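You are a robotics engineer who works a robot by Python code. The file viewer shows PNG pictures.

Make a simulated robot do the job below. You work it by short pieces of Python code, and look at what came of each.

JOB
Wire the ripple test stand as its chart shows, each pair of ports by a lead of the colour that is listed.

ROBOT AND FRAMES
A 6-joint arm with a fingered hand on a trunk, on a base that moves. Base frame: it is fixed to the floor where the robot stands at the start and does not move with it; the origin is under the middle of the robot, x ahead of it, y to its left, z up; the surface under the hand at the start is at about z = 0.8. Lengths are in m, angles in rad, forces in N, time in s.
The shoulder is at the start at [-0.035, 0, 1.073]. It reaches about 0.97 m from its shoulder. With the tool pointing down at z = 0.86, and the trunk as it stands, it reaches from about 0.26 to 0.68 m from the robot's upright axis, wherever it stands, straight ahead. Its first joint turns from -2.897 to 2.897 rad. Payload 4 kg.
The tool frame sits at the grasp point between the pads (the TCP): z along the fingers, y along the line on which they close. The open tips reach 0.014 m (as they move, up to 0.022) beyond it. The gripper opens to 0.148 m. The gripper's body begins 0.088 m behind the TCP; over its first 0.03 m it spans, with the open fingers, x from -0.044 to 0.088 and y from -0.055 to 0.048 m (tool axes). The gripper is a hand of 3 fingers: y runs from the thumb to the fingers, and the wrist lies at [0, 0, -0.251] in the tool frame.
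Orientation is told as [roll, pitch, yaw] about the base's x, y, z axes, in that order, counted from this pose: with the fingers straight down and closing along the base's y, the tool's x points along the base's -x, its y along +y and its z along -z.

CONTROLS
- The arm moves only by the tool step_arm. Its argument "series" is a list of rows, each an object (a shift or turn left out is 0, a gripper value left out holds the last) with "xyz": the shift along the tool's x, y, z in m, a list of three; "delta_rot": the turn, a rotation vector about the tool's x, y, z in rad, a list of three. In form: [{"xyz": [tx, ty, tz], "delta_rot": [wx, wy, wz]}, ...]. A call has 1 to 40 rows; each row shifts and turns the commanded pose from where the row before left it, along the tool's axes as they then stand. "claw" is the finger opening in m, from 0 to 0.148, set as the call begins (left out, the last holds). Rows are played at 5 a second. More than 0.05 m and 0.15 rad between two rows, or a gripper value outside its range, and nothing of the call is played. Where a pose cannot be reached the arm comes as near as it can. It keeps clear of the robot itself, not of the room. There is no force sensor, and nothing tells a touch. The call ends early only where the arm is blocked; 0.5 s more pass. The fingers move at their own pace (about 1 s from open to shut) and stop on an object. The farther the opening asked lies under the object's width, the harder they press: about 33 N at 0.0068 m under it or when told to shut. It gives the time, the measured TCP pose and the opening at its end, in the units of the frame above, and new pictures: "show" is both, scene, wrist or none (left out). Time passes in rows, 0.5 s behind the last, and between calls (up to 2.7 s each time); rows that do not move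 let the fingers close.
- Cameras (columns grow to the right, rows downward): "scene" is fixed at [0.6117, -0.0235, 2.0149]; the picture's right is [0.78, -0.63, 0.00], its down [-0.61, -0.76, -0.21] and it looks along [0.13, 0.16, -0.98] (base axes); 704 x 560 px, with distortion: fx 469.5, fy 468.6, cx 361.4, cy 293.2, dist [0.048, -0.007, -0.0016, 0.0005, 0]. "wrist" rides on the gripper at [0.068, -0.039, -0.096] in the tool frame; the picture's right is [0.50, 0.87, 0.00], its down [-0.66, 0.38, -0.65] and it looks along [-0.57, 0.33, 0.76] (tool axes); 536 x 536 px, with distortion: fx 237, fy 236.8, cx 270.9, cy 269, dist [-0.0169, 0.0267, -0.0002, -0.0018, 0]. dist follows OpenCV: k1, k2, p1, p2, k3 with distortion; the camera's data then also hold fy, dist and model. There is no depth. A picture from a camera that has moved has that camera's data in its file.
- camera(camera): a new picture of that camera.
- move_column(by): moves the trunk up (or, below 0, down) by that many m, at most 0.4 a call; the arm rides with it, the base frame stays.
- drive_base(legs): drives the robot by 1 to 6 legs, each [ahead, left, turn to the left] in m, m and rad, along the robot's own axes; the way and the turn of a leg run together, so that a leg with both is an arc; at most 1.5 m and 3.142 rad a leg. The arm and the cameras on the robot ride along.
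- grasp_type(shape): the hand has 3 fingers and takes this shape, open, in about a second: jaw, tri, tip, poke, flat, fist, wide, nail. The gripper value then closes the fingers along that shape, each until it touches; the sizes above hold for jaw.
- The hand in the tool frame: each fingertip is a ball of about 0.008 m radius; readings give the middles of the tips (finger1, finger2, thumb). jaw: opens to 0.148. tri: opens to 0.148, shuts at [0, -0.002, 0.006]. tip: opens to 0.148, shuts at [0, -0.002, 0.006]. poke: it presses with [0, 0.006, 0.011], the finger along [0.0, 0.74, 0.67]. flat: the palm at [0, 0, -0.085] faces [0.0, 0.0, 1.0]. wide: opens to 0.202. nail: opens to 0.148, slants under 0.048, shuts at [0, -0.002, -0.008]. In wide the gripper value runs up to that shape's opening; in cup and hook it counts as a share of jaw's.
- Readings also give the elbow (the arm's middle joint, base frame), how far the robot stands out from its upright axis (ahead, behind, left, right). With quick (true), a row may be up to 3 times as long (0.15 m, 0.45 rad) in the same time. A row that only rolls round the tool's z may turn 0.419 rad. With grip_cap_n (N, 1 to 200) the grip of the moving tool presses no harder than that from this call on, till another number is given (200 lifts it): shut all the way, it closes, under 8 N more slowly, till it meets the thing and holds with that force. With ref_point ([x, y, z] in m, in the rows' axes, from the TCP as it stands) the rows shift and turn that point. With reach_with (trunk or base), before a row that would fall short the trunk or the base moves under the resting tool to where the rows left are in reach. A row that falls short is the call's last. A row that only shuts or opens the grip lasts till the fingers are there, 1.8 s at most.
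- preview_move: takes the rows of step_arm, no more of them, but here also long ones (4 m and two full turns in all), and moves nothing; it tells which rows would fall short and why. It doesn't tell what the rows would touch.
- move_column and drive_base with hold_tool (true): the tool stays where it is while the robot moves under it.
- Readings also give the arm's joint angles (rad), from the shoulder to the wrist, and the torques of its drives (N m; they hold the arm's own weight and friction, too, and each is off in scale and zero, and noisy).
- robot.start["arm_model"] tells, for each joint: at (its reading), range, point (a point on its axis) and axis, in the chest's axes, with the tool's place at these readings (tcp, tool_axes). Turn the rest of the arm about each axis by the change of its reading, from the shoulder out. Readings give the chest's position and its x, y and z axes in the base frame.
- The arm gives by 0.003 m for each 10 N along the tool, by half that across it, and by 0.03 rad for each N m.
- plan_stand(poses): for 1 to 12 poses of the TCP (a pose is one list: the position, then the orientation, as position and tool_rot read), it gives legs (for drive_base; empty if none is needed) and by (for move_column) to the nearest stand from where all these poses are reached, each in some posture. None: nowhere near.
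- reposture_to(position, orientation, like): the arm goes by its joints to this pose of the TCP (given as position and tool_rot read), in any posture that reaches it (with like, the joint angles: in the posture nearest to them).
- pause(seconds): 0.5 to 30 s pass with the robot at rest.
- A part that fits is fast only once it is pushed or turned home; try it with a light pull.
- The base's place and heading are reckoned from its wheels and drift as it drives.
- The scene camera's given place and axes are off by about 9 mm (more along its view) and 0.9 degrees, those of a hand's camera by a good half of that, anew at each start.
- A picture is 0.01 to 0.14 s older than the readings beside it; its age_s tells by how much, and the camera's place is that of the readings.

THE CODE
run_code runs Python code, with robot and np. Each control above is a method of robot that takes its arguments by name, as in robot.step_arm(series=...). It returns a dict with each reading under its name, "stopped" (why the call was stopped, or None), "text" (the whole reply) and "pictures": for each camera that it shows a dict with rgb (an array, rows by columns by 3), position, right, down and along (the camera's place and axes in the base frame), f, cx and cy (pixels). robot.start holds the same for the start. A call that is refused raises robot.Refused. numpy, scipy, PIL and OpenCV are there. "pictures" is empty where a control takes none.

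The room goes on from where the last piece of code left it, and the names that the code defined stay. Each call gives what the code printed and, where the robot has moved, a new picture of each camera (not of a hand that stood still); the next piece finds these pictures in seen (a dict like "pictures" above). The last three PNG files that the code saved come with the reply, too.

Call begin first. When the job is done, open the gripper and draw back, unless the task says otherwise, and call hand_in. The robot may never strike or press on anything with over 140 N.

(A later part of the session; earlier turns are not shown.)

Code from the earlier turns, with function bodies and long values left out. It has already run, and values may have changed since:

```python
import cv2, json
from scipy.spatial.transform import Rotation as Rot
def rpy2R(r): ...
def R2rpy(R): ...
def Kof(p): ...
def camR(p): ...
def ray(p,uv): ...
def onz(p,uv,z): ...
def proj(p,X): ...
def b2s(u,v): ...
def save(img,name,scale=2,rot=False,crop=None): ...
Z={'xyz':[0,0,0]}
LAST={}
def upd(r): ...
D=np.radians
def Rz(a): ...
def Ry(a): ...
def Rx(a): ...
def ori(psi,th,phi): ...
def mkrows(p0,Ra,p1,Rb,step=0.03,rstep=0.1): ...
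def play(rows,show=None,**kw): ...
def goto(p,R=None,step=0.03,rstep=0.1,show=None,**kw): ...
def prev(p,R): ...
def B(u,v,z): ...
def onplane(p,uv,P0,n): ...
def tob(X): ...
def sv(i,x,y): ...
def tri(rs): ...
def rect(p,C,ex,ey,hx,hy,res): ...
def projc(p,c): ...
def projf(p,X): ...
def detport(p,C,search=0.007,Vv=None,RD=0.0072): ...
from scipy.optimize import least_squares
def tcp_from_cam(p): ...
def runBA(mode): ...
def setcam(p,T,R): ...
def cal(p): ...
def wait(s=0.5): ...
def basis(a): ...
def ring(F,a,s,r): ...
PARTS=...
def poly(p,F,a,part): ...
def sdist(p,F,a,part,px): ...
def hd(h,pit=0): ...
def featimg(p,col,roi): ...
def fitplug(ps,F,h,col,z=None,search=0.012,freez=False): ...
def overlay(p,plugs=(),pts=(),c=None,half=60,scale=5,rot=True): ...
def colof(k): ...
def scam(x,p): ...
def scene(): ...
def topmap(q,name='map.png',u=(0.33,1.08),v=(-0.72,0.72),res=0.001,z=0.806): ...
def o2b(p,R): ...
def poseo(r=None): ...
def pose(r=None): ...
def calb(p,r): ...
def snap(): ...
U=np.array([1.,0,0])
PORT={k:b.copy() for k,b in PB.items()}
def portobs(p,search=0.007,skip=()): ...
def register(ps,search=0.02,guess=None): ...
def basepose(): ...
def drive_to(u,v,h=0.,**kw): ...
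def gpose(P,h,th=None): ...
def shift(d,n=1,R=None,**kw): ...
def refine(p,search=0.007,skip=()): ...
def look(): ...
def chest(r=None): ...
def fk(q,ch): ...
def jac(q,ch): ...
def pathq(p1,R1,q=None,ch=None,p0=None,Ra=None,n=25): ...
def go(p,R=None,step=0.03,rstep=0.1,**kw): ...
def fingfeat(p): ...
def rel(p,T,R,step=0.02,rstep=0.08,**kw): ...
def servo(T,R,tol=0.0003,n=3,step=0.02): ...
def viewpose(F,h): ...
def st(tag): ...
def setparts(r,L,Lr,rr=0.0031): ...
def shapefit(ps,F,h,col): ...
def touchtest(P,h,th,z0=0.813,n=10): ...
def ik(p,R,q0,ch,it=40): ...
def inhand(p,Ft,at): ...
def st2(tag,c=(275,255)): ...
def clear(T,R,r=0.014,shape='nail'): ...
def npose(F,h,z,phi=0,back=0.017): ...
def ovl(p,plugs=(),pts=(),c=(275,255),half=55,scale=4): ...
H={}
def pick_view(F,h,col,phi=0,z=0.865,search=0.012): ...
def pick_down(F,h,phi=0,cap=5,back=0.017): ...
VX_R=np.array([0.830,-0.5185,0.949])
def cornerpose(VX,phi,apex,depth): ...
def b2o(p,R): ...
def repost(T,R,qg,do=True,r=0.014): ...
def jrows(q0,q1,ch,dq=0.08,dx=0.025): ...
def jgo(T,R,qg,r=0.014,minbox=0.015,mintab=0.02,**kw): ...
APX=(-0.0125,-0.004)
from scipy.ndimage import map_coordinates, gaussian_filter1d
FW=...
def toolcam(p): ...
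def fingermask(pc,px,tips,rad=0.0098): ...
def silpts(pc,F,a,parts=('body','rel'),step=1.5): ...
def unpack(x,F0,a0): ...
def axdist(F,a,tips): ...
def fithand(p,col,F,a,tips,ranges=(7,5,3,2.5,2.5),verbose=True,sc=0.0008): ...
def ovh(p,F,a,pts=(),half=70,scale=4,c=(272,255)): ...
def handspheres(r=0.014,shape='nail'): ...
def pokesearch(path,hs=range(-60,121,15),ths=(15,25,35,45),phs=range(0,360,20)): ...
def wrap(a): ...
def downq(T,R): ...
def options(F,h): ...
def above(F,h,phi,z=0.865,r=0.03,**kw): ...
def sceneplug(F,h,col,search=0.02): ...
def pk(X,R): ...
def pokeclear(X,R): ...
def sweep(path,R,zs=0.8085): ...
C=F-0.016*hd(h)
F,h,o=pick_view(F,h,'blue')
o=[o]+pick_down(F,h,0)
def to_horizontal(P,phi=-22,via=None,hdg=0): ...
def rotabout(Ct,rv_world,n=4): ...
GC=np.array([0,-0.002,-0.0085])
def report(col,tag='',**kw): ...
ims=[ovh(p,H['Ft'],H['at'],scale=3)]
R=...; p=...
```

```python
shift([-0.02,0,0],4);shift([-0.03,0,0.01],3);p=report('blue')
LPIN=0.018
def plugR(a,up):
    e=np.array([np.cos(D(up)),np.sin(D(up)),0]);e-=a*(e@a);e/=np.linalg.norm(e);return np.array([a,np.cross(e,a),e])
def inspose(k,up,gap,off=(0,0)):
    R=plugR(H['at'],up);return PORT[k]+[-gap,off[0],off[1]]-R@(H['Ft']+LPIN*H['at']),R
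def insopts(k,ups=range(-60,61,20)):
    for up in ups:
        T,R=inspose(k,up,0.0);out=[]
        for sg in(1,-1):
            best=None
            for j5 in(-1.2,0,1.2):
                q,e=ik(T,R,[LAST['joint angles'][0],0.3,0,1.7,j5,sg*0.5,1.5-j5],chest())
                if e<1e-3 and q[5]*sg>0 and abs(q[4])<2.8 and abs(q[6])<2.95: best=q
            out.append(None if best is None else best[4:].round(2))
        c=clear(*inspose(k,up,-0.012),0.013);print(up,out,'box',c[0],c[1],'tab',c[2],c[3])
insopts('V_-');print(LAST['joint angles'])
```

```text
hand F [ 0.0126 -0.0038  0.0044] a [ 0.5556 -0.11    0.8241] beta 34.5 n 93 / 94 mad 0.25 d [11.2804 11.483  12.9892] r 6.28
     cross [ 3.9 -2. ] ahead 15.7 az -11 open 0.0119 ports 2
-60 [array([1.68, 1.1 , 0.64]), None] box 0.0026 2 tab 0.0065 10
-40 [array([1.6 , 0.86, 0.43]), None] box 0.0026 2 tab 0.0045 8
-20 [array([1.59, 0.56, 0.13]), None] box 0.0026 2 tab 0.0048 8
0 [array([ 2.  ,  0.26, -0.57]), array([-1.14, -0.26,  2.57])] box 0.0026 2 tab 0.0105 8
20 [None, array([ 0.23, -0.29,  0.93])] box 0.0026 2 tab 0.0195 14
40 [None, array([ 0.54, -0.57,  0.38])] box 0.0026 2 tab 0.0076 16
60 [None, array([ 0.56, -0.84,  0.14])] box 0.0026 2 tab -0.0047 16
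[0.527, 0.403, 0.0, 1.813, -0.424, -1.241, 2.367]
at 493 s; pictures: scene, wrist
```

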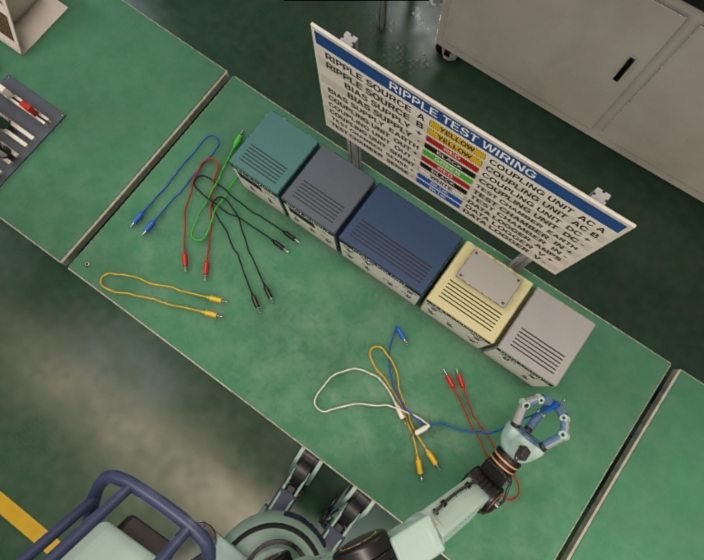

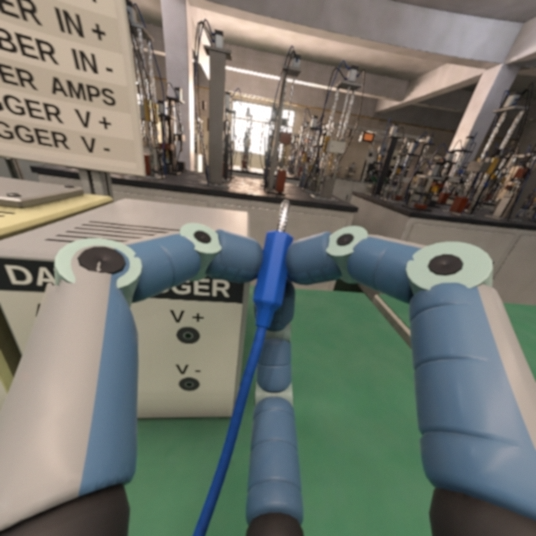

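```python
UPA=25
T,R=inspose('V_-',UPA,0.035);jgo(T+[0,0,0.02],R,[0.4,0.3,0,1.7,0.3,-0.4,0.8],mintab=0.01)
p=report('blue')
rel(p,*inspose('V_-',UPA,0.015),0.01);p=report('blue');o1=ovh(p,H['Ft'],H['at'],[PORT['V_-']],scale=4,c=(275,225))
rel(p,*inspose('V_-',UPA,0.004),0.005);p=report('blue');o2=ovh(p,H['Ft'],H['at'],[PORT['V_-']],half=35,scale=8,c=(283,205))
def tipw(p): return p['T']+p['R']@(H['Ft']+LPIN*H['at'])
print((tipw(p)-PORT['V_-'])*1000,p['R']@H['at'],list(p.get('obs',[])))
save(np.hstack([o1,o2]),'o25.png',1)
```

```text
hand F [ 0.0127 -0.0042  0.0042] a [ 0.535  -0.1185  0.8365] beta 33.2 n 97 / 97 mad 0.26 d [11.6932 12.5025 12.8727] r 6.22
     cross [ 4.6 -2.3] ahead 15.2 az -12 open 0.0113 ports 2
hand F [ 0.0127 -0.0041  0.0042] a [ 0.534  -0.1165  0.8374] beta 33.1 n 96 / 97 mad 0.27 d [11.6908 12.5619 12.8617] r 6.22
     cross [ 4.6 -2.4] ahead 15.2 az -12 open 0.0113 ports 2
hand F [ 0.0128 -0.0042  0.0041] a [ 0.537 -0.12   0.835] beta 33.4 n 95 / 97 mad 0.23 d [11.7119 12.5673 12.84  ] r 6.22
     cross [ 4.7 -2.4] ahead 15.1 az -13 open 0.0113 ports 2
[-4.7344 -0.2067  0.2363] [1.     0.0001 0.004 ] ['V_+', 'V_-']
at 499 s; pictures: scene, wrist, o25.png
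```

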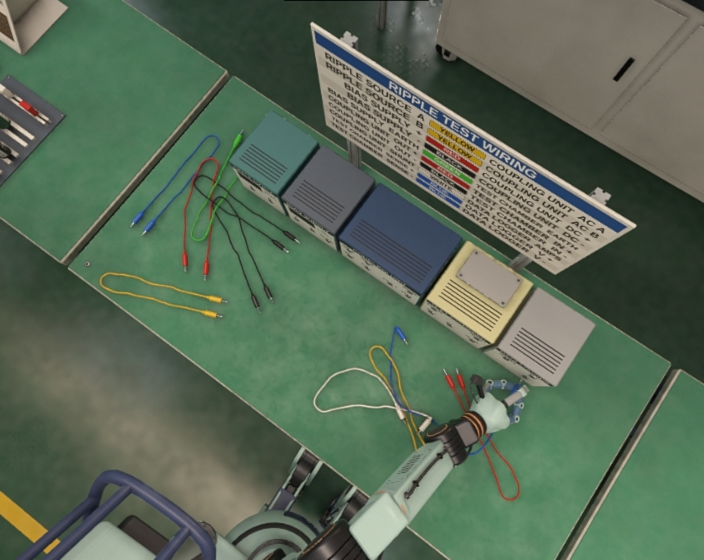

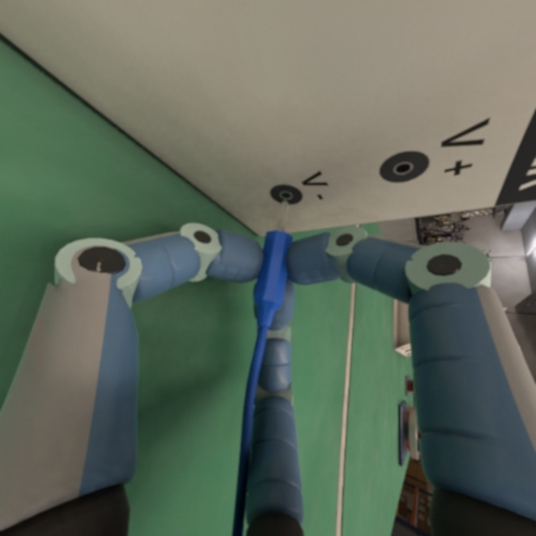

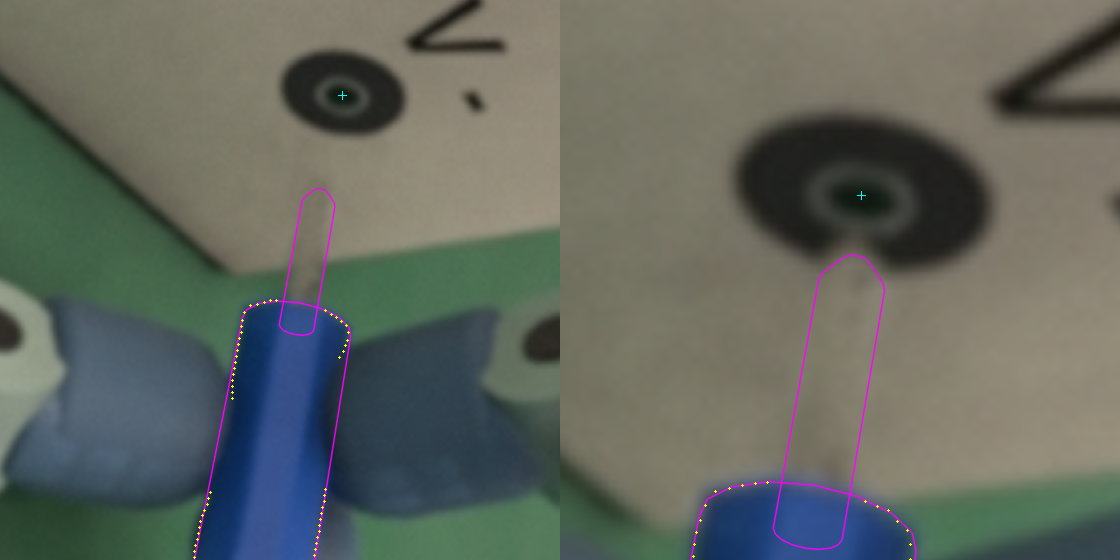

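```python
cd=p['position']-tipw(p);cd[0]=0;cd/=np.linalg.norm(cd);print(cd)
e=tipw(p)-PORT['V_-'];e[0]=0
shift(-e-0.0007*cd+[0.002,0,0],2)
F0,a0=H['Ft'].copy(),H['at'].copy();ims=[];IV=[]
def tippx(F_,a_): return projf(toolcam(p),np.array([F_+LPIN*a_,F_-0.04*a_]))
for i in range(8):
    p=look();Fi,ai=fithand(p,'blue',F0,a0,LAST['fingertips'],ranges=(4,2.5,2.5),verbose=False);IV.append((p,Fi,ai))
    d=(tippx(Fi,ai)-tippx(F0,a0)).ravel()
    print(((p['T']+p['R']@(F0+LPIN*a0)-PORT['V_-'])*1000).round(1),d.round(1),np.array(LAST['joint torques'])[[0,1,3,5]],p['nport'])
    H['E']=[];ims.append(ovl(p,[],[PORT['V_-']],half=30,scale=6,c=(283,212)))
    if np.abs(d).max()>2.5: break
    if i<7: shift([0.0012,0,0],1)
while len(ims)<8: ims.append(ims[0]*0)
save(np.vstack([np.hstack(ims[:4]),np.hstack(ims[4:])]),'o26.png',1)
```

```text
[0.     0.819  0.5738]
[-2.7 -0.8  0.5] [ 0.1  0.3 -0.  -0. ] [  1.01 -18.52  -7.51  -1.22] 2
[-1.3 -1.2  0.4] [-0.   0.4  0.1 -0.2] [  0.76 -18.44  -7.66  -1.21] 2
[ 0.2 -1.4  0.5] [-0.1  0.5  0.1 -0.2] [  0.76 -18.29  -7.65  -1.26] 2
[ 1.4 -1.6  0.5] [-0.1  1.6 -0.1  1.2] [  0.76 -19.35  -7.54  -1.44] 2
[ 1.9 -1.6  0.7] [-0.5  2.2  0.3  2.5] [  0.53 -19.49  -8.14  -1.55] 2
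at 502 s; pictures: scene, wrist, o26.png
```

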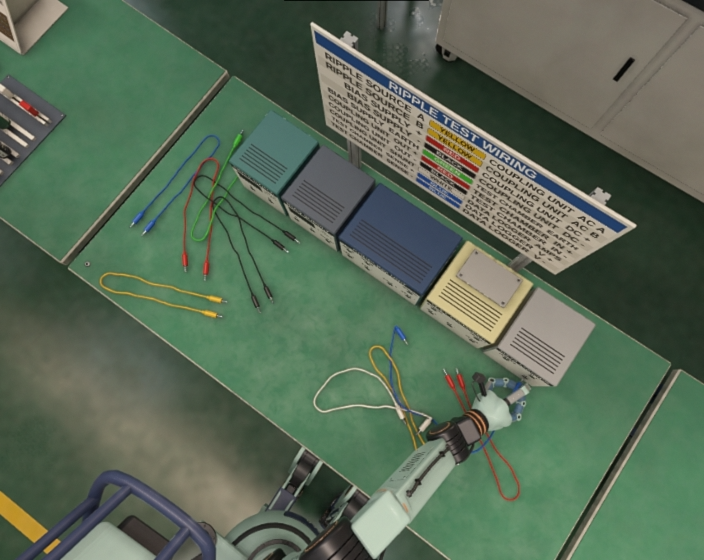

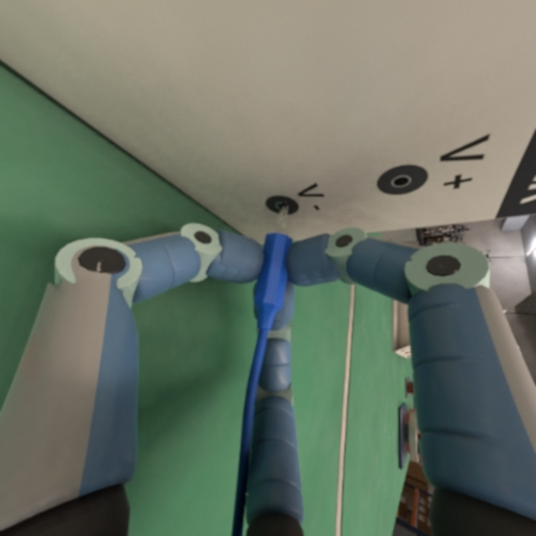

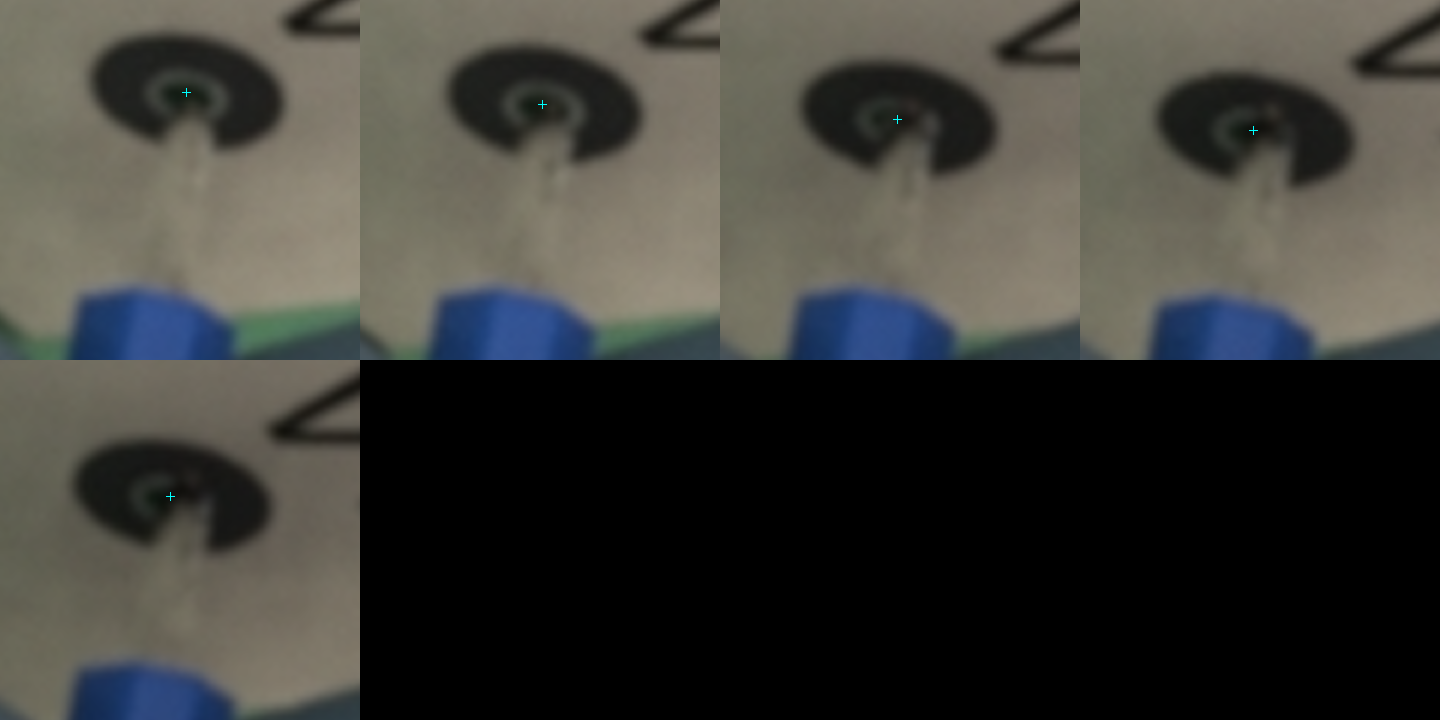

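```python
def tipdist(p,k): return p['T']+p['R']@(H['Ft']+LPIN*H['at'])-PORT[k]
def align(k,col,gap=0.0018,off=(0,0),n=6,tol=0.0003):
    for i in range(n):
        p=look()
        H['Ft'],H['at']=fithand(p,col,H['Ft'],H['at'],LAST['fingertips'],ranges=(4,2.5,2.5),verbose=False)
        e=tipdist(p,k)-[-gap,off[0],off[1]]
        if np.abs(e[1:]).max()<tol and abs(e[0])<0.0006: break
        shift(-e,1+int(np.linalg.norm(e)/0.004),R=p['R'])
    print('aligned',i,(tipdist(p,k)*1000).round(1),'ang',np.degrees(p['R']@H['at'])[1:].round(1),'ports',list(p.get('obs',[])));return p
def enter(k,col,depth=0.008,step=0.0012,off=(0,0),lim=2.2,p=None):
    F0,a0=H['Ft'].copy(),H['at'].copy();ims=[];p=p or look();ok=True
    for i in range(20):
        e=p['T']+p['R']@(F0+LPIN*a0)-PORT[k]-[0,off[0],off[1]]
        if e[0]>=depth-0.0004: break
        s=min(step if e[0]<0.003 else 2*step,depth-e[0]+0.0003);shift([s,-0.8*e[1],-0.8*e[2]],1,R=p['R'])
        p=look();Fi,ai=fithand(p,col,F0,a0,LAST['fingertips'],ranges=(4,2.5,2.5),verbose=False);d=(tippx(Fi,ai)-tippx(F0,a0)).ravel();H['last']=(Fi,ai)
        print(((p['T']+p['R']@(F0+LPIN*a0)-PORT[k])*1000).round(1),d.round(1),np.array(LAST['joint torques'])[[1,3,5]],p['nport'])
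        ims.append(ovl(p,[],[PORT[k]],half=30,scale=5,c=projf(p,PORT[k])[0]+[0,10]))
        if d[3]>lim: ok=False;break
    return ok,p,ims
def sheet(ims,name,n=5):
    ims=list(ims)
    if len(ims)>n:
        while len(ims)%n: ims.append(ims[0]*0)
    save(np.vstack([np.hstack(ims[i:i+n]) for i in range(0,len(ims),n)]),name,1)
shift([-0.005,0,0],2)
p=align('V_-','blue');ok,p,ims=enter('V_-','blue',p=p);sheet(ims,'o27.png')
```

```text
aligned 5 [-2.4  0.   0.1] ang [-1.9 -3.5] ports ['V_+', 'V_-']
[-0.2  0.3 -0.1] [-0.  -0.   0.1 -0.1] [-18.67  -7.57  -1.23] 2
[ 1.  -0.1 -0.1] [ 0.1  0.5 -0.3  0.6] [-19.22  -7.61  -1.42] 2
[ 1.4 -0.1  0.2] [-0.2  0.7  0.1  1.8] [-19.04  -8.37  -1.43] 2
[ 1.7 -0.1  0.5] [-1.2  1.1  0.8  2.6] [-19.14  -8.76  -1.53] 2
at 507 s; pictures: scene, wrist, o27.png
```

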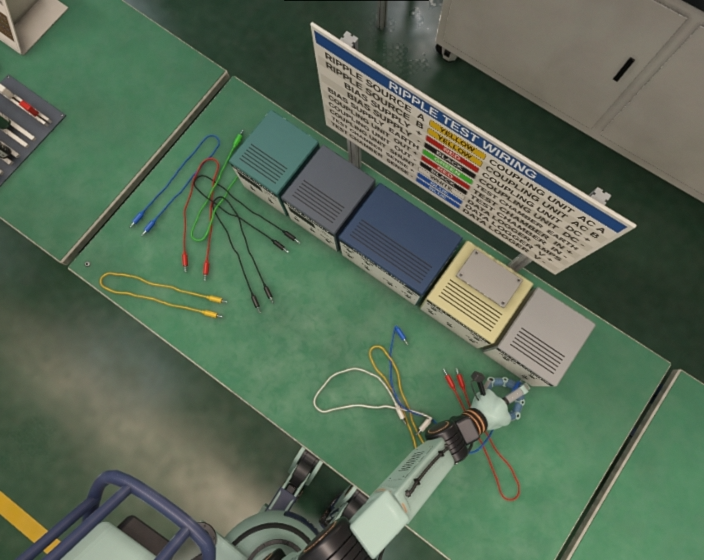

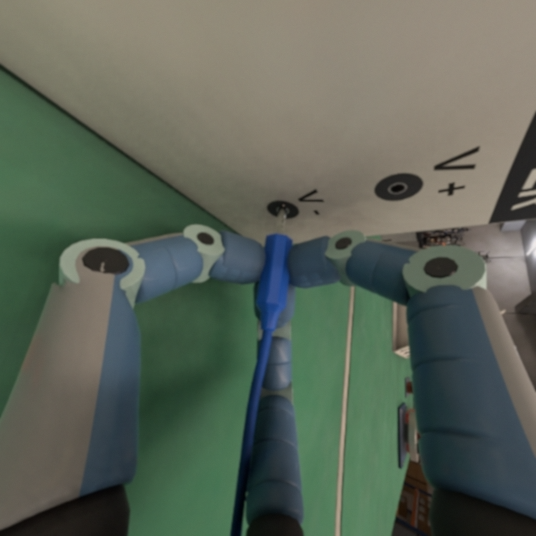

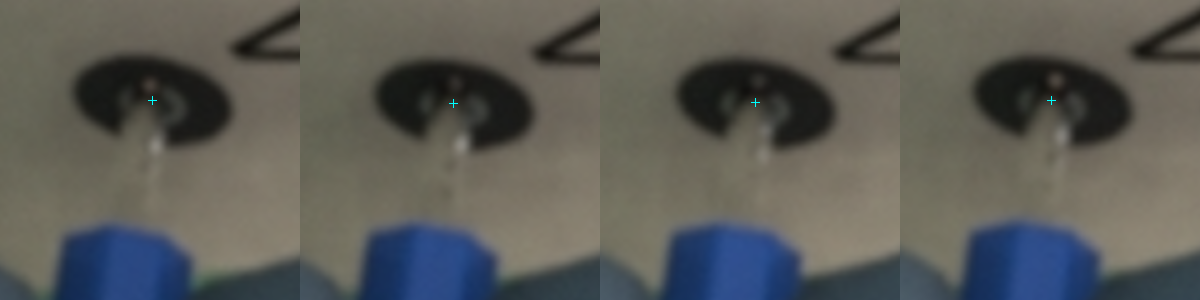

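```python
shift([-0.005,0,0],2);p=report('blue');o0=ovh(p,H['Ft'],H['at'],half=30,scale=5,c=projf(p,PORT['V_-'])[0]+[0,10])
off=0.0025*cd[1:]
p=align('V_-','blue',off=off,gap=0.0025);ok,p,ims=enter('V_-','blue',p=p,off=off,lim=1.6);sheet([o0]+ims,'o28.png')
```

```text
hand F [ 0.0113 -0.003   0.0046] a [ 0.4408 -0.0919  0.8929] beta 26.8 n 91 / 91 mad 0.15 d [10.5037 11.1308 12.9287] r 6.16
     cross [ 4.8 -1.6] ahead 14.7 az -12 open 0.0091 ports 2
aligned 1 [-3.   1.8  1.3] ang [-4.3 -4.5] ports ['V_+', 'V_-']
[-2.1  2.4  1.1] [-0.2  0.6 -0.  -0.1] [-18.23  -7.52  -1.21] 2
[-0.1  1.9  0.8] [-0.1  0.3 -0.  -0. ] [-18.4   -7.56  -1.2 ] 1
[1.6 1.4 1.8] [-0.5 -0.1  0.4  0.4] [-18.52  -8.03  -1.3 ] 1
[1.4 1.8 1.9] [-0.2  0.5  0.   0.5] [-18.3   -8.3   -1.26] 1
[2.2 2.8 1.3] [ 1.4  3.9 -1.6  2.4] [-18.9   -8.98  -1.49] 1
at 511 s; pictures: scene, wrist, o28.png
```

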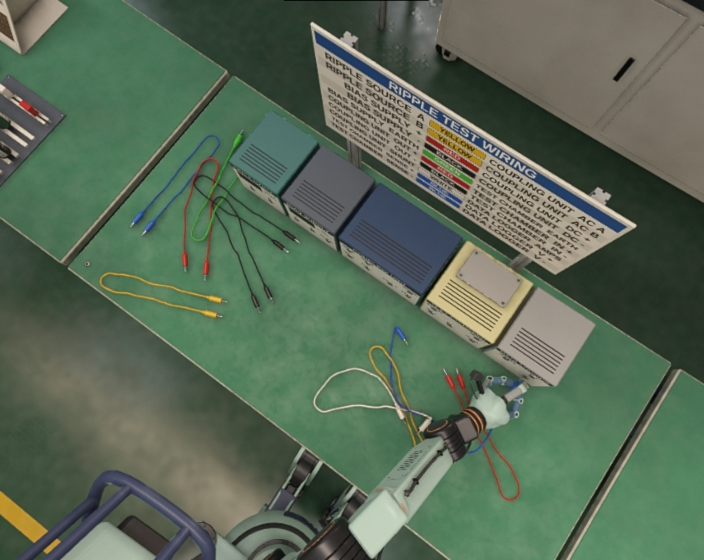

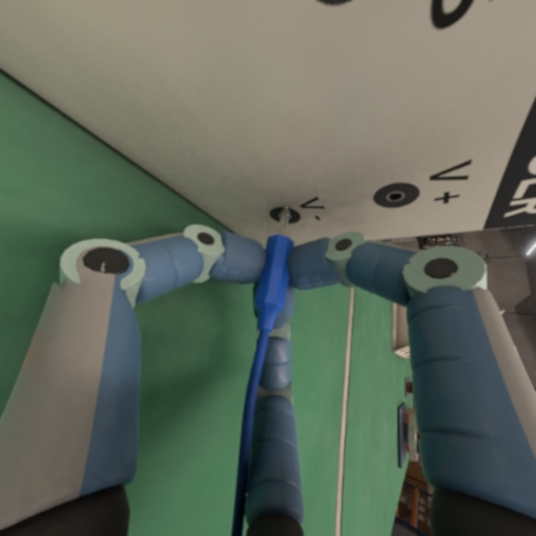

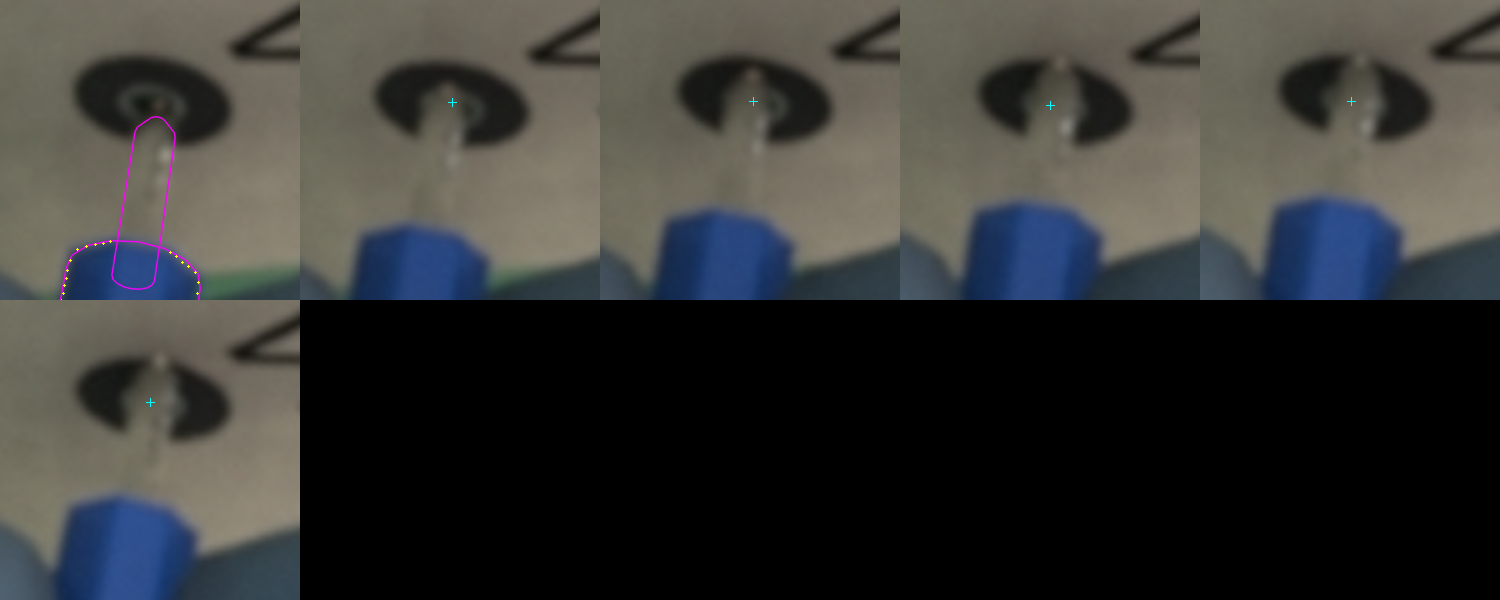

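```python
def dot(p,c,rad=4):
    g=cv2.GaussianBlur(p['rgb'].astype(np.float32)[...,0],(0,0),0.7)-cv2.GaussianBlur(p['rgb'].astype(np.float32)[...,0],(0,0),2.0)
    x0,y0=int(round(c[0])),int(round(c[1]));w=g[y0-rad:y0+rad+1,x0-rad:x0+rad+1];j,i=np.unravel_index(w.argmax(),w.shape);y,x=y0-rad+j,x0-rad+i
    f=lambda a,b,c_:0.5*(a-c_)/(a-2*b+c_)
    return np.array([x+f(*g[y,x-1:x+2]),y+f(*g[y-1:y+2,x])]),w.max()
pcn=p;uvp=projf(p,PORT['V_-'])[0];tp_,s_=dot(p,uvp+[2,-8.4],2);Xc=onplane(p,tp_,PORT['V_-'],U);print(tp_,(Xc-PORT['V_-'])*1000,'tool',p['R'].T@(Xc-p['T']),'dist',np.linalg.norm(Xc-p['position']))
q,Fi,ai=IV[3];uvp=projf(q,PORT['V_-'])[0];tq_,s_=dot(q,uvp+[3.2,-3.5],2);X1=onplane(q,tq_,PORT['V_-'],U);print(tq_,(X1-PORT['V_-'])*1000,'tool',q['R'].T@(X1-q['T']),'fit',Fi+LPIN*ai,'dist',np.linalg.norm(X1-q['position']))
shift([-0.007,0,0]-0.003*cd,3);p=report('blue');print(LAST['fingertips'])
save(np.hstack([ovh(p,H['Ft'],H['at'],half=70,scale=6,c=(275,265)),ovl(p,half=70,scale=6,c=(275,265))]),'o29.png',1)
```

```text
[286.0013 207.1241] [0.     6.2004 4.633 ] tool [ 0.022  -0.0056  0.0162] dist 0.1160572553265027
[285.108  200.5773] [0.     1.7351 2.7725] tool [ 0.0247 -0.0078  0.0158] fit [ 0.0217 -0.006   0.0191] dist 0.11423256053176947
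hand F [ 0.0112 -0.0027  0.0049] a [ 0.4514 -0.0913  0.8876] beta 27.4 n 90 / 90 mad 0.21 d [ 9.4666 10.7925 13.3771] r 6.2
     cross [ 4.4 -1.4] ahead 15.1 az -11 open 0.0083 ports 2
[[0.0087, 0.0073, -0.0071], [-0.0067, 0.004, -0.0091], [-0.0002, -0.0139, -0.0078]]
at 512 s; pictures: scene, wrist, o29.png
```

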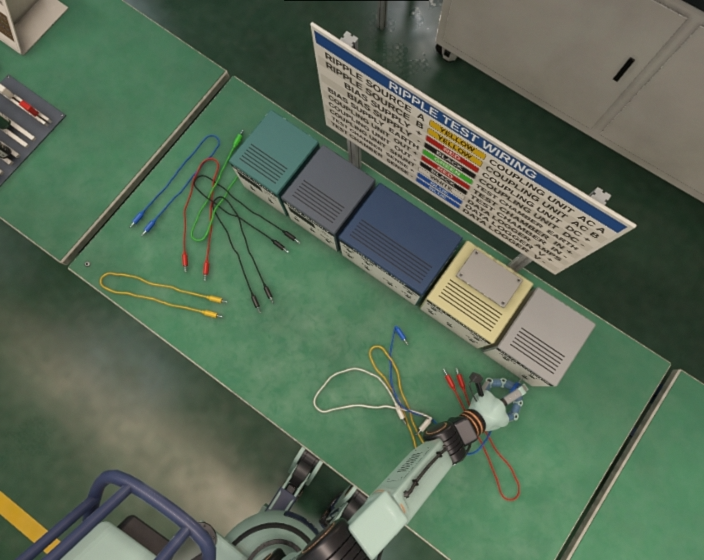

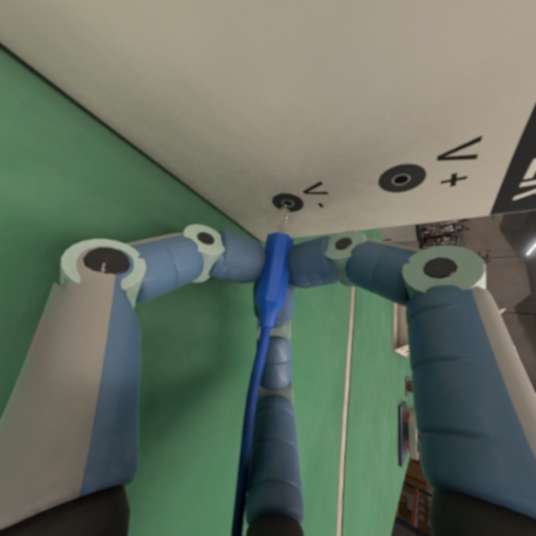

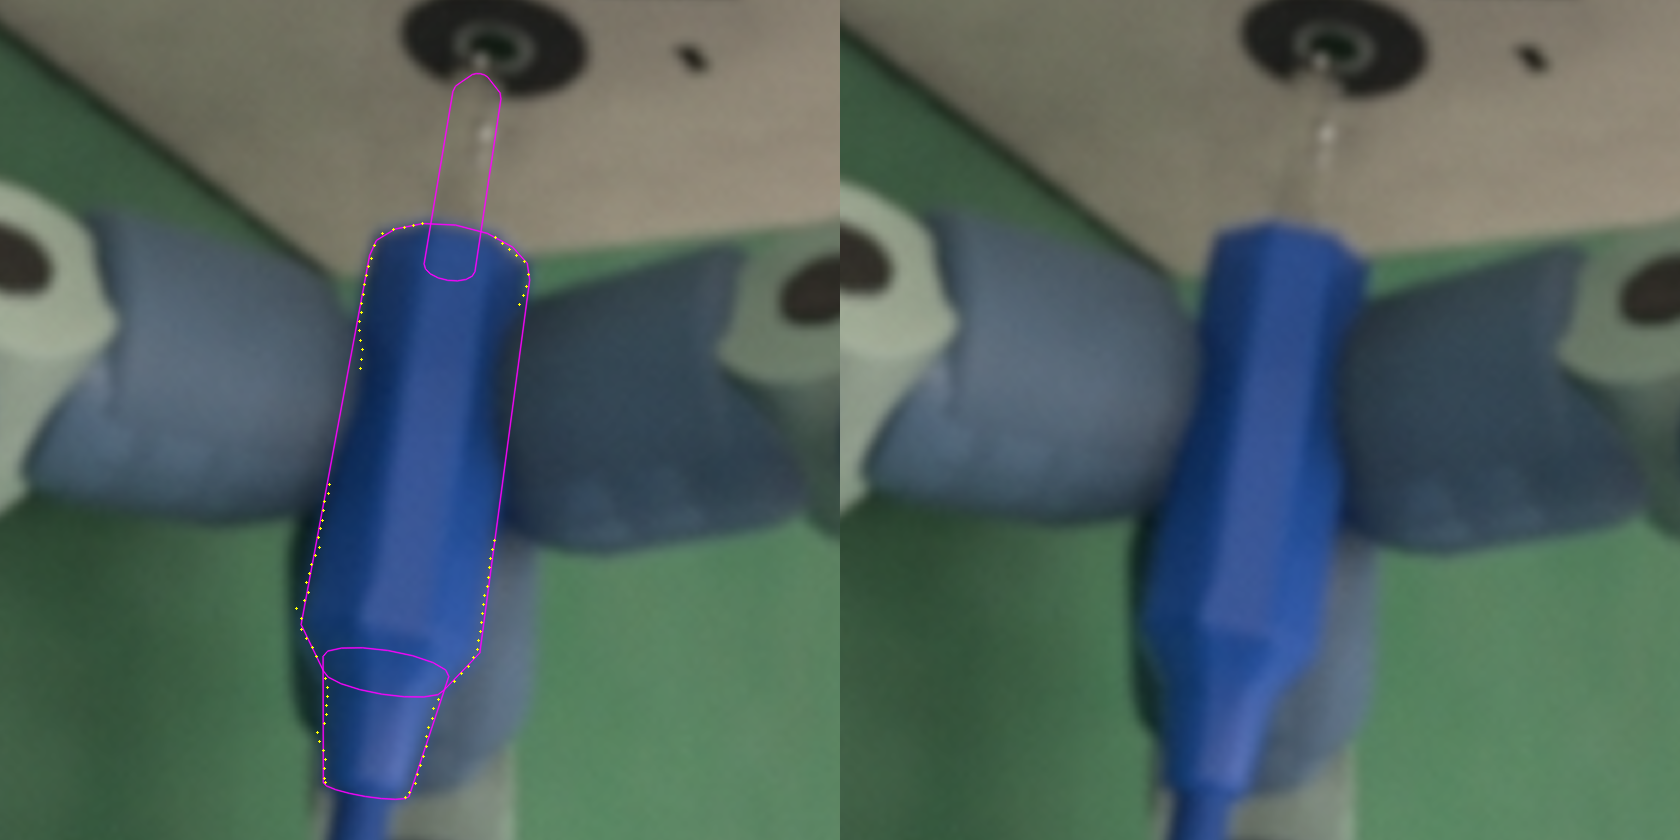

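```python
MOD={'L':0.030,'Lr':0.0405,'Lp':0.018,'bias':0.0}
def edgepts(p,pc,f,F,a,tips,rg):
    P,N=silpts(pc,F,a);k=~fingermask(pc,P,tips);P,N=P[k],N[k]
    ts=np.arange(-rg-1,rg+1.01,0.25);Q=P[:,None]+N[:,None]*ts[None,:,None]
    pr=map_coordinates(f,[Q[...,1],Q[...,0]],order=3,prefilter=False);g=-gaussian_filter1d(pr,2,axis=1,order=1)*4
    g=g[:,4:-4];t2=ts[4:-4];j=np.clip(g.argmax(1),1,len(t2)-2);I=np.arange(len(P));gm=g[I,j]
    den=g[I,j-1]-2*gm+g[I,j+1];off=np.clip(0.5*(g[I,j-1]-g[I,j+1])/np.where(den<-1e-6,den,-1e-6),-1,1)
    E=P+N*(t2[j]+off*.25)[:,None];ok=(gm>max(3,0.25*np.percentile(gm,75)))&(np.abs(t2[j])<rg-0.3);return E[ok],len(P)
def calfit(p,col,F,a,X,tips):
    pc=toolcam(p);f=p['rgb'].astype(float)@np.array(FW[col]);setparts(.0063,.03,.0405,.0029);E,_=edgepts(p,pc,f,F,a,tips,2.5)
    def rf(x):
        G,b=unpack(x,F,a);setparts(.0063+x[5],.03+x[6],.0405+x[7],.0029+x[9])
        return np.r_[np.minimum(sdist(pc,G,b,'body',E),sdist(pc,G,b,'rel',E))/0.5,(G+(.018+x[8])*b-X)/0.0002,x[5:]/np.array([.0003,.001,.001,.001,.0003])]
    h_=np.array([1e-4]*3+[4e-3]*2+[5e-5]*5)
    s=least_squares(rf,np.zeros(10),loss='soft_l1',x_scale=h_*5,jac=lambda x:np.array([(rf(x+d)-rf(x-d))/(2*d.sum()) for d in np.diag(h_)]).T)
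    G,b=unpack(s.x,F,a);print(G,b,'beta',np.degrees(np.arccos(b[2])).round(1),'r,L,Lr,Lp,rr',(s.x[5:]*1e3+[6.3,30,40.5,18,2.9]).round(2),'d',axdist(G,b,tips)*1e3,round(s.cost,1))
calfit(IV[3][0],'blue',IV[3][1],IV[3][2],IV[3][0]['R'].T@(X1-IV[3][0]['T']),LAST['fingertips'])
calfit(pcn,'blue',*H['last'],pcn['R'].T@(Xc-pcn['T']),LAST['fingertips'])
```

```text
[ 0.0145 -0.0055 -0.0001] [ 0.5322 -0.1191  0.8382] beta 33.0 r,L,Lr,Lp,rr [ 5.94 28.71 39.66 19.05  2.4 ] d [11.6985 14.9594 13.0567] 28.6
[ 0.0127 -0.0033  0.0011] [ 0.5264 -0.1059  0.8436] beta 32.5 r,L,Lr,Lp,rr [ 6.12 28.94 40.15 17.84  2.71] d [ 9.6479 12.2166 13.5444] 25.5
at 512 s; pictures: none, as the robot has not moved
```

```python
MOD=dict(r=.0061,L=.0289,Lr=.0399,rr=.0026);LPIN=0.0183
def setmod(r=None): setparts(MOD['r'] if r is None else r,MOD['L'],MOD['Lr'],MOD['rr']);PARTS['pin']=[(0,.002),(LPIN-.003,.002),(LPIN,.0005)]
DC=np.array([0.0115,0.0128,0.0128])
def fithand(p,col,F,a,tips,ranges=(7,5,3,2.5,2.5),verbose=True,sc=0.0012,tip=None):
    pc=toolcam(p);f=p['rgb'].astype(float)@np.array(FW[col]);F=np.array(F,float);a=np.array(a,float);a/=np.linalg.norm(a);rb=MOD['r']
    for rg in ranges:
        setmod(rb);E,nP=edgepts(p,pc,f,F,a,tips,rg)
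        def rf(x):
            G,b=unpack(x,F,a);setmod(MOD['r']+x[5])
            ex=np.zeros(8) if tip is None else np.tile((projf(pc,G+LPIN*b)[0]-tip)/0.6,4)
            return np.r_[np.minimum(sdist(pc,G,b,'body',E),sdist(pc,G,b,'rel',E))/(0.5+0.1*rg),(axdist(G,b,tips)-DC)/sc,x[5]/0.00015,x[:3]/0.006,x[3:5]/0.3,ex]
        h_=np.array([1e-4]*3+[4e-3]*2+[5e-5]);x0=np.zeros(6);x0[5]=rb-MOD['r']
        s=least_squares(rf,x0,loss='cauchy' if tip is None else 'soft_l1',x_scale=h_*5,jac=lambda x:np.array([(rf(x+d)-rf(x-d))/(2*d.sum()) for d in np.diag(h_)]).T,max_nfev=15)
        F,a=unpack(s.x,F,a);rb=MOD['r']+s.x[5]
    r_=s.fun[:len(E)]*(0.5+0.1*rg);setmod()
    if verbose: print('hand F',F,'a',a,'tip',F+LPIN*a,'beta',round(np.degrees(np.arccos(a[2])),1),'n',len(E),'/',nP,'mad',round(np.median(np.abs(r_)),2),'d',(axdist(F,a,tips)*1000).round(1),'r',round(rb*1e3,2))
    H['E']=E;H['mad']=np.median(np.abs(r_));H['frac']=len(E)/max(nP,1);return F,a
for q,F_,a_ in[(IV[3][0],IV[3][1],IV[3][2]),(pcn,*H['last']),(p,H['Ft'],H['at'])]:
    F1,a1=fithand(q,'blue',F_,a_,LAST['fingertips'],ranges=(4,3,2.5,2.5));c=projf(toolcam(q),F1+LPIN*a1)[0];d_,s_=dot(q,c,3);print('   dot-model',d_-c,s_)
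    F2,a2=fithand(q,'blue',F1,a1,LAST['fingertips'],ranges=(2.5,2.5),tip=d_)
```

```text
hand F [ 0.0135 -0.0048  0.0015] a [ 0.519  -0.1109  0.8475] tip [ 0.023  -0.0069  0.017 ] beta 32.1 n 92 / 92 mad 0.27 d [11.  13.4 12.7] r 6.06
   dot-model [ 0.2649 -2.8789] 8.808041
hand F [ 0.0142 -0.0053  0.0008] a [ 0.5763 -0.1421  0.8048] tip [ 0.0248 -0.0079  0.0156] beta 36.4 n 92 / 92 mad 0.36 d [11.1 12.9 12.7] r 6.06
hand F [ 0.0124 -0.0032  0.0011] a [ 0.475  -0.0797  0.8763] tip [ 0.0211 -0.0047  0.0171] beta 28.8 n 94 / 94 mad 0.19 d [ 9.8 13.2 13.6] r 6.07
   dot-model [-0.4964 -1.6256] 16.552605
hand F [ 0.0127 -0.0035  0.001 ] a [ 0.5039 -0.0989  0.8581] tip [ 0.0219 -0.0053  0.0167] beta 30.9 n 92 / 92 mad 0.23 d [ 9.9 12.9 13.5] r 6.05
hand F [ 0.0128 -0.0038  0.0022] a [ 0.4791 -0.1043  0.8715] tip [ 0.0216 -0.0057  0.0181] beta 29.4 n 93 / 93 mad 0.2 d [10.  13.  13.4] r 6.06
   dot-model [-0.1694 -0.7356] 22.565102
hand F [ 0.0129 -0.0038  0.0023] a [ 0.4938 -0.1131  0.8622] tip [ 0.0219 -0.0059  0.018 ] beta 30.4 n 93 / 93 mad 0.24 d [ 9.9 12.6 13.4] r 6.06
at 512 s; pictures: none, as the robot has not moved
```

```python
H['Ft'],H['at']=F2,a2
def align(k,gap=0.002,off=(0,0),n=6,tol=0.0003,p=None):
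    for i in range(n):
        p=look();e=tipdist(p,k)-[-gap,off[0],off[1]]
        if np.abs(e[1:]).max()<tol and abs(e[0])<0.0008: break
        shift(-e,1+int(np.linalg.norm(e)/0.004),R=p['R'])
    print('aligned',i,(tipdist(p,k)*1000).round(1),'ang',np.degrees(p['R']@H['at'])[1:].round(1),'ports',list(p.get('obs',[])));return p
def tippx(F_,a_): return projf(PC,np.array([F_+LPIN*a_,F_-0.04*a_]))
PC=toolcam(p)
def enter(k,col,depth=0.008,step=0.0012,off=(0,0),lim=1.8,p=None,quiet=False):
    F0,a0=H['Ft'].copy(),H['at'].copy();ims=[];p=p or look();ok=True
    Fb,ab=fithand(p,col,F0,a0,LAST['fingertips'],ranges=(3,2.5),verbose=False)
    for i in range(20):
        e=p['T']+p['R']@(F0+LPIN*a0)-PORT[k]-[0,off[0],off[1]]
        if e[0]>=depth-0.0004: break
        s=min(step if e[0]<0.003 else 1.6*step,depth-e[0]+0.0003);shift([s,-0.7*e[1],-0.7*e[2]],1,R=p['R'])
        p=look();Fi,ai=fithand(p,col,Fb,ab,LAST['fingertips'],ranges=(4,2.5),verbose=False);d=(tippx(Fi,ai)-tippx(Fb,ab)).ravel();H['last']=(Fi,ai)
        if not quiet: print(((p['T']+p['R']@(F0+LPIN*a0)-PORT[k])*1000).round(1),d.round(1),np.array(LAST['joint torques'])[[1,3,5]],p['nport'])
        ims.append(ovl(p,[],[PORT[k]],half=30,scale=5,c=projf(p,PORT[k])[0]+[0,10]))
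        if d[3]>lim: ok=False;break
    return ok,p,ims
p=align('V_-');ok,p,ims=enter('V_-','blue',p=p);sheet(ims,'o30.png')
```

```text
aligned 5 [-2.2  0.2  0.5] ang [-1.7 -1.8] ports ['V_+', 'V_-']
[-1.3  0.7 -0.5] [ 0.   0.1 -0.   0. ] [-18.37  -7.58  -1.31] 2
[ 0.6  0.1 -0.3] [-0.   0.4 -0.  -0.1] [-19.5   -7.21  -1.24] 2
[ 1.6 -0.4  0. ] [-0.1  0.3  0.  -0.1] [-18.32  -7.41  -1.17] 2
[2.3 0.3 0.1] [-0.   0.2  0.1 -0.2] [-18.29  -7.34  -1.19] 2
[ 3.  -0.4  0.1] [ 0.  -0.6 -0.   0.2] [-18.46  -7.49  -1.17] 2
[4.9 0.4 0.2] [ 1.2  0.5 -1.3  0.7] [-19.03  -7.88  -1.27] 2
[6.1 0.2 0.4] [ 0.3  1.1 -0.4  1.3] [-18.61  -8.34  -1.36] 2
[7.8 0.1 0.3] [-0.1  1.8  0.4  3. ] [-19.6   -8.66  -1.51] 2
at 519 s; pictures: scene, wrist, o30.png
```

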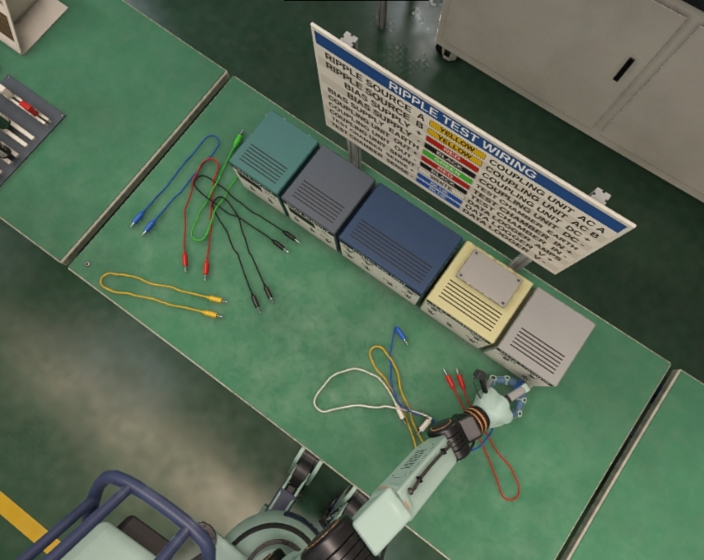

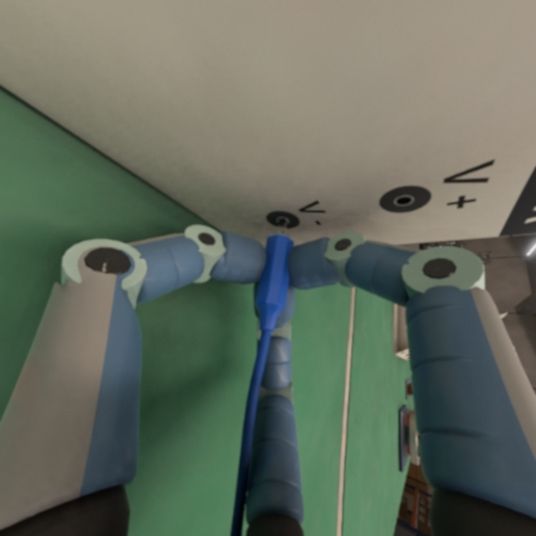

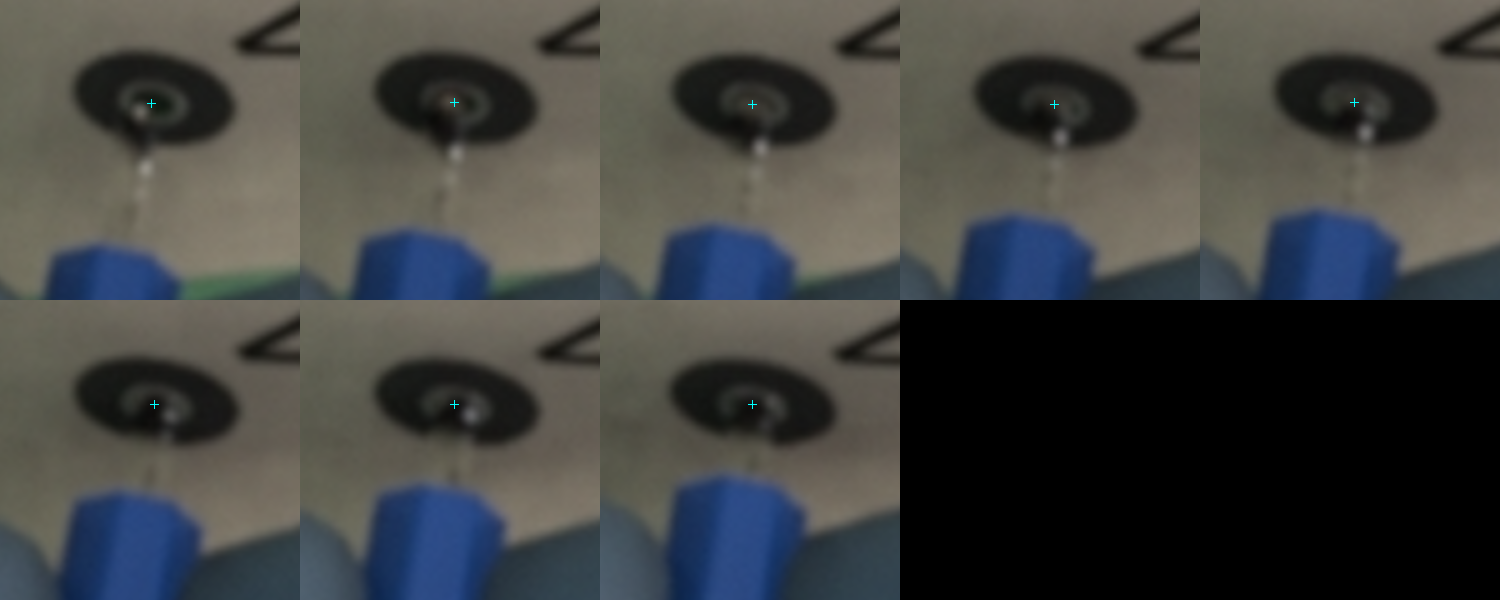

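```python
def state(k,col,tag=''):
    p=look();H['Ft'],H['at']=fithand(p,col,H['Ft'],H['at'],LAST['fingertips'],ranges=(5,3,2.5),verbose=False);F_,a_=H['Ft'],H['at']
    s=(F_[2]+0.0085)/a_[2];Fw=p['T']+p['R']@F_;aw=p['R']@a_
    o,d=ray(p,projf(p,Fw)[0]);X=tri([(o,d),(PORT[k],U)]);H['gap']=PORT[k][0]-X[0]
    print(tag,'F-port',((Fw-PORT[k])*1000).round(1),'gap',round(H['gap']*1000,1),'ang',np.degrees(aw[1:]).round(0),'cross',((F_-a_*s)[:2]*1000).round(1),'ahead',round(s*1000,1),'open',LAST['opening'],np.array(LAST['joint torques'])[[1,3,5]],'clr',clear(p['T'],p['R'],0.011)[0],p['nport']);return p
H['Ft'],H['at']=H['last'];ims=[]
play([Z]*3,grip_cap_n=10);p=state('V_-','blue')
for i in range(4):
    shift([0.002,0,0],1);p=state('V_-','blue');ims.append(ovh(p,H['Ft'],H['at'],half=60,scale=3,c=(277,262)))
sheet(ims,'o31.png')
```

```text
F-port [-11.3   0.6   1.2] gap 10.8 ang [-4. -4.] cross [ 7.7 -2.3] ahead 10.5 open 0.0084 [-19.13  -8.57  -1.59] clr 0.0065 2
 F-port [-9.8  0.6  1.2] gap 9.3 ang [-3. -3.] cross [ 7.7 -2.3] ahead 10.4 open 0.0083 [-18.68  -9.06  -1.52] clr 0.0049 2
 F-port [-8.   0.7  1.2] gap 7.4 ang [-3. -3.] cross [ 7.6 -2.3] ahead 10.5 open 0.0083 [-19.25  -9.16  -1.58] clr 0.0031 2
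 F-port [-6.2 -0.6  1. ] gap 6.2 ang [-1. -2.] cross [ 7.6 -2.2] ahead 10.1 open 0.0084 [-20.05 -10.31  -1.81] clr 0.001 1
 F-port [-6.2 -0.1  1.1] gap 6.0 ang [-1. -2.] cross [ 7.5 -2.1] ahead 9.9 open 0.0084 [-20.84 -11.4   -2.16] clr 0.0006 1
at 522 s; pictures: scene, wrist, o31.png
```

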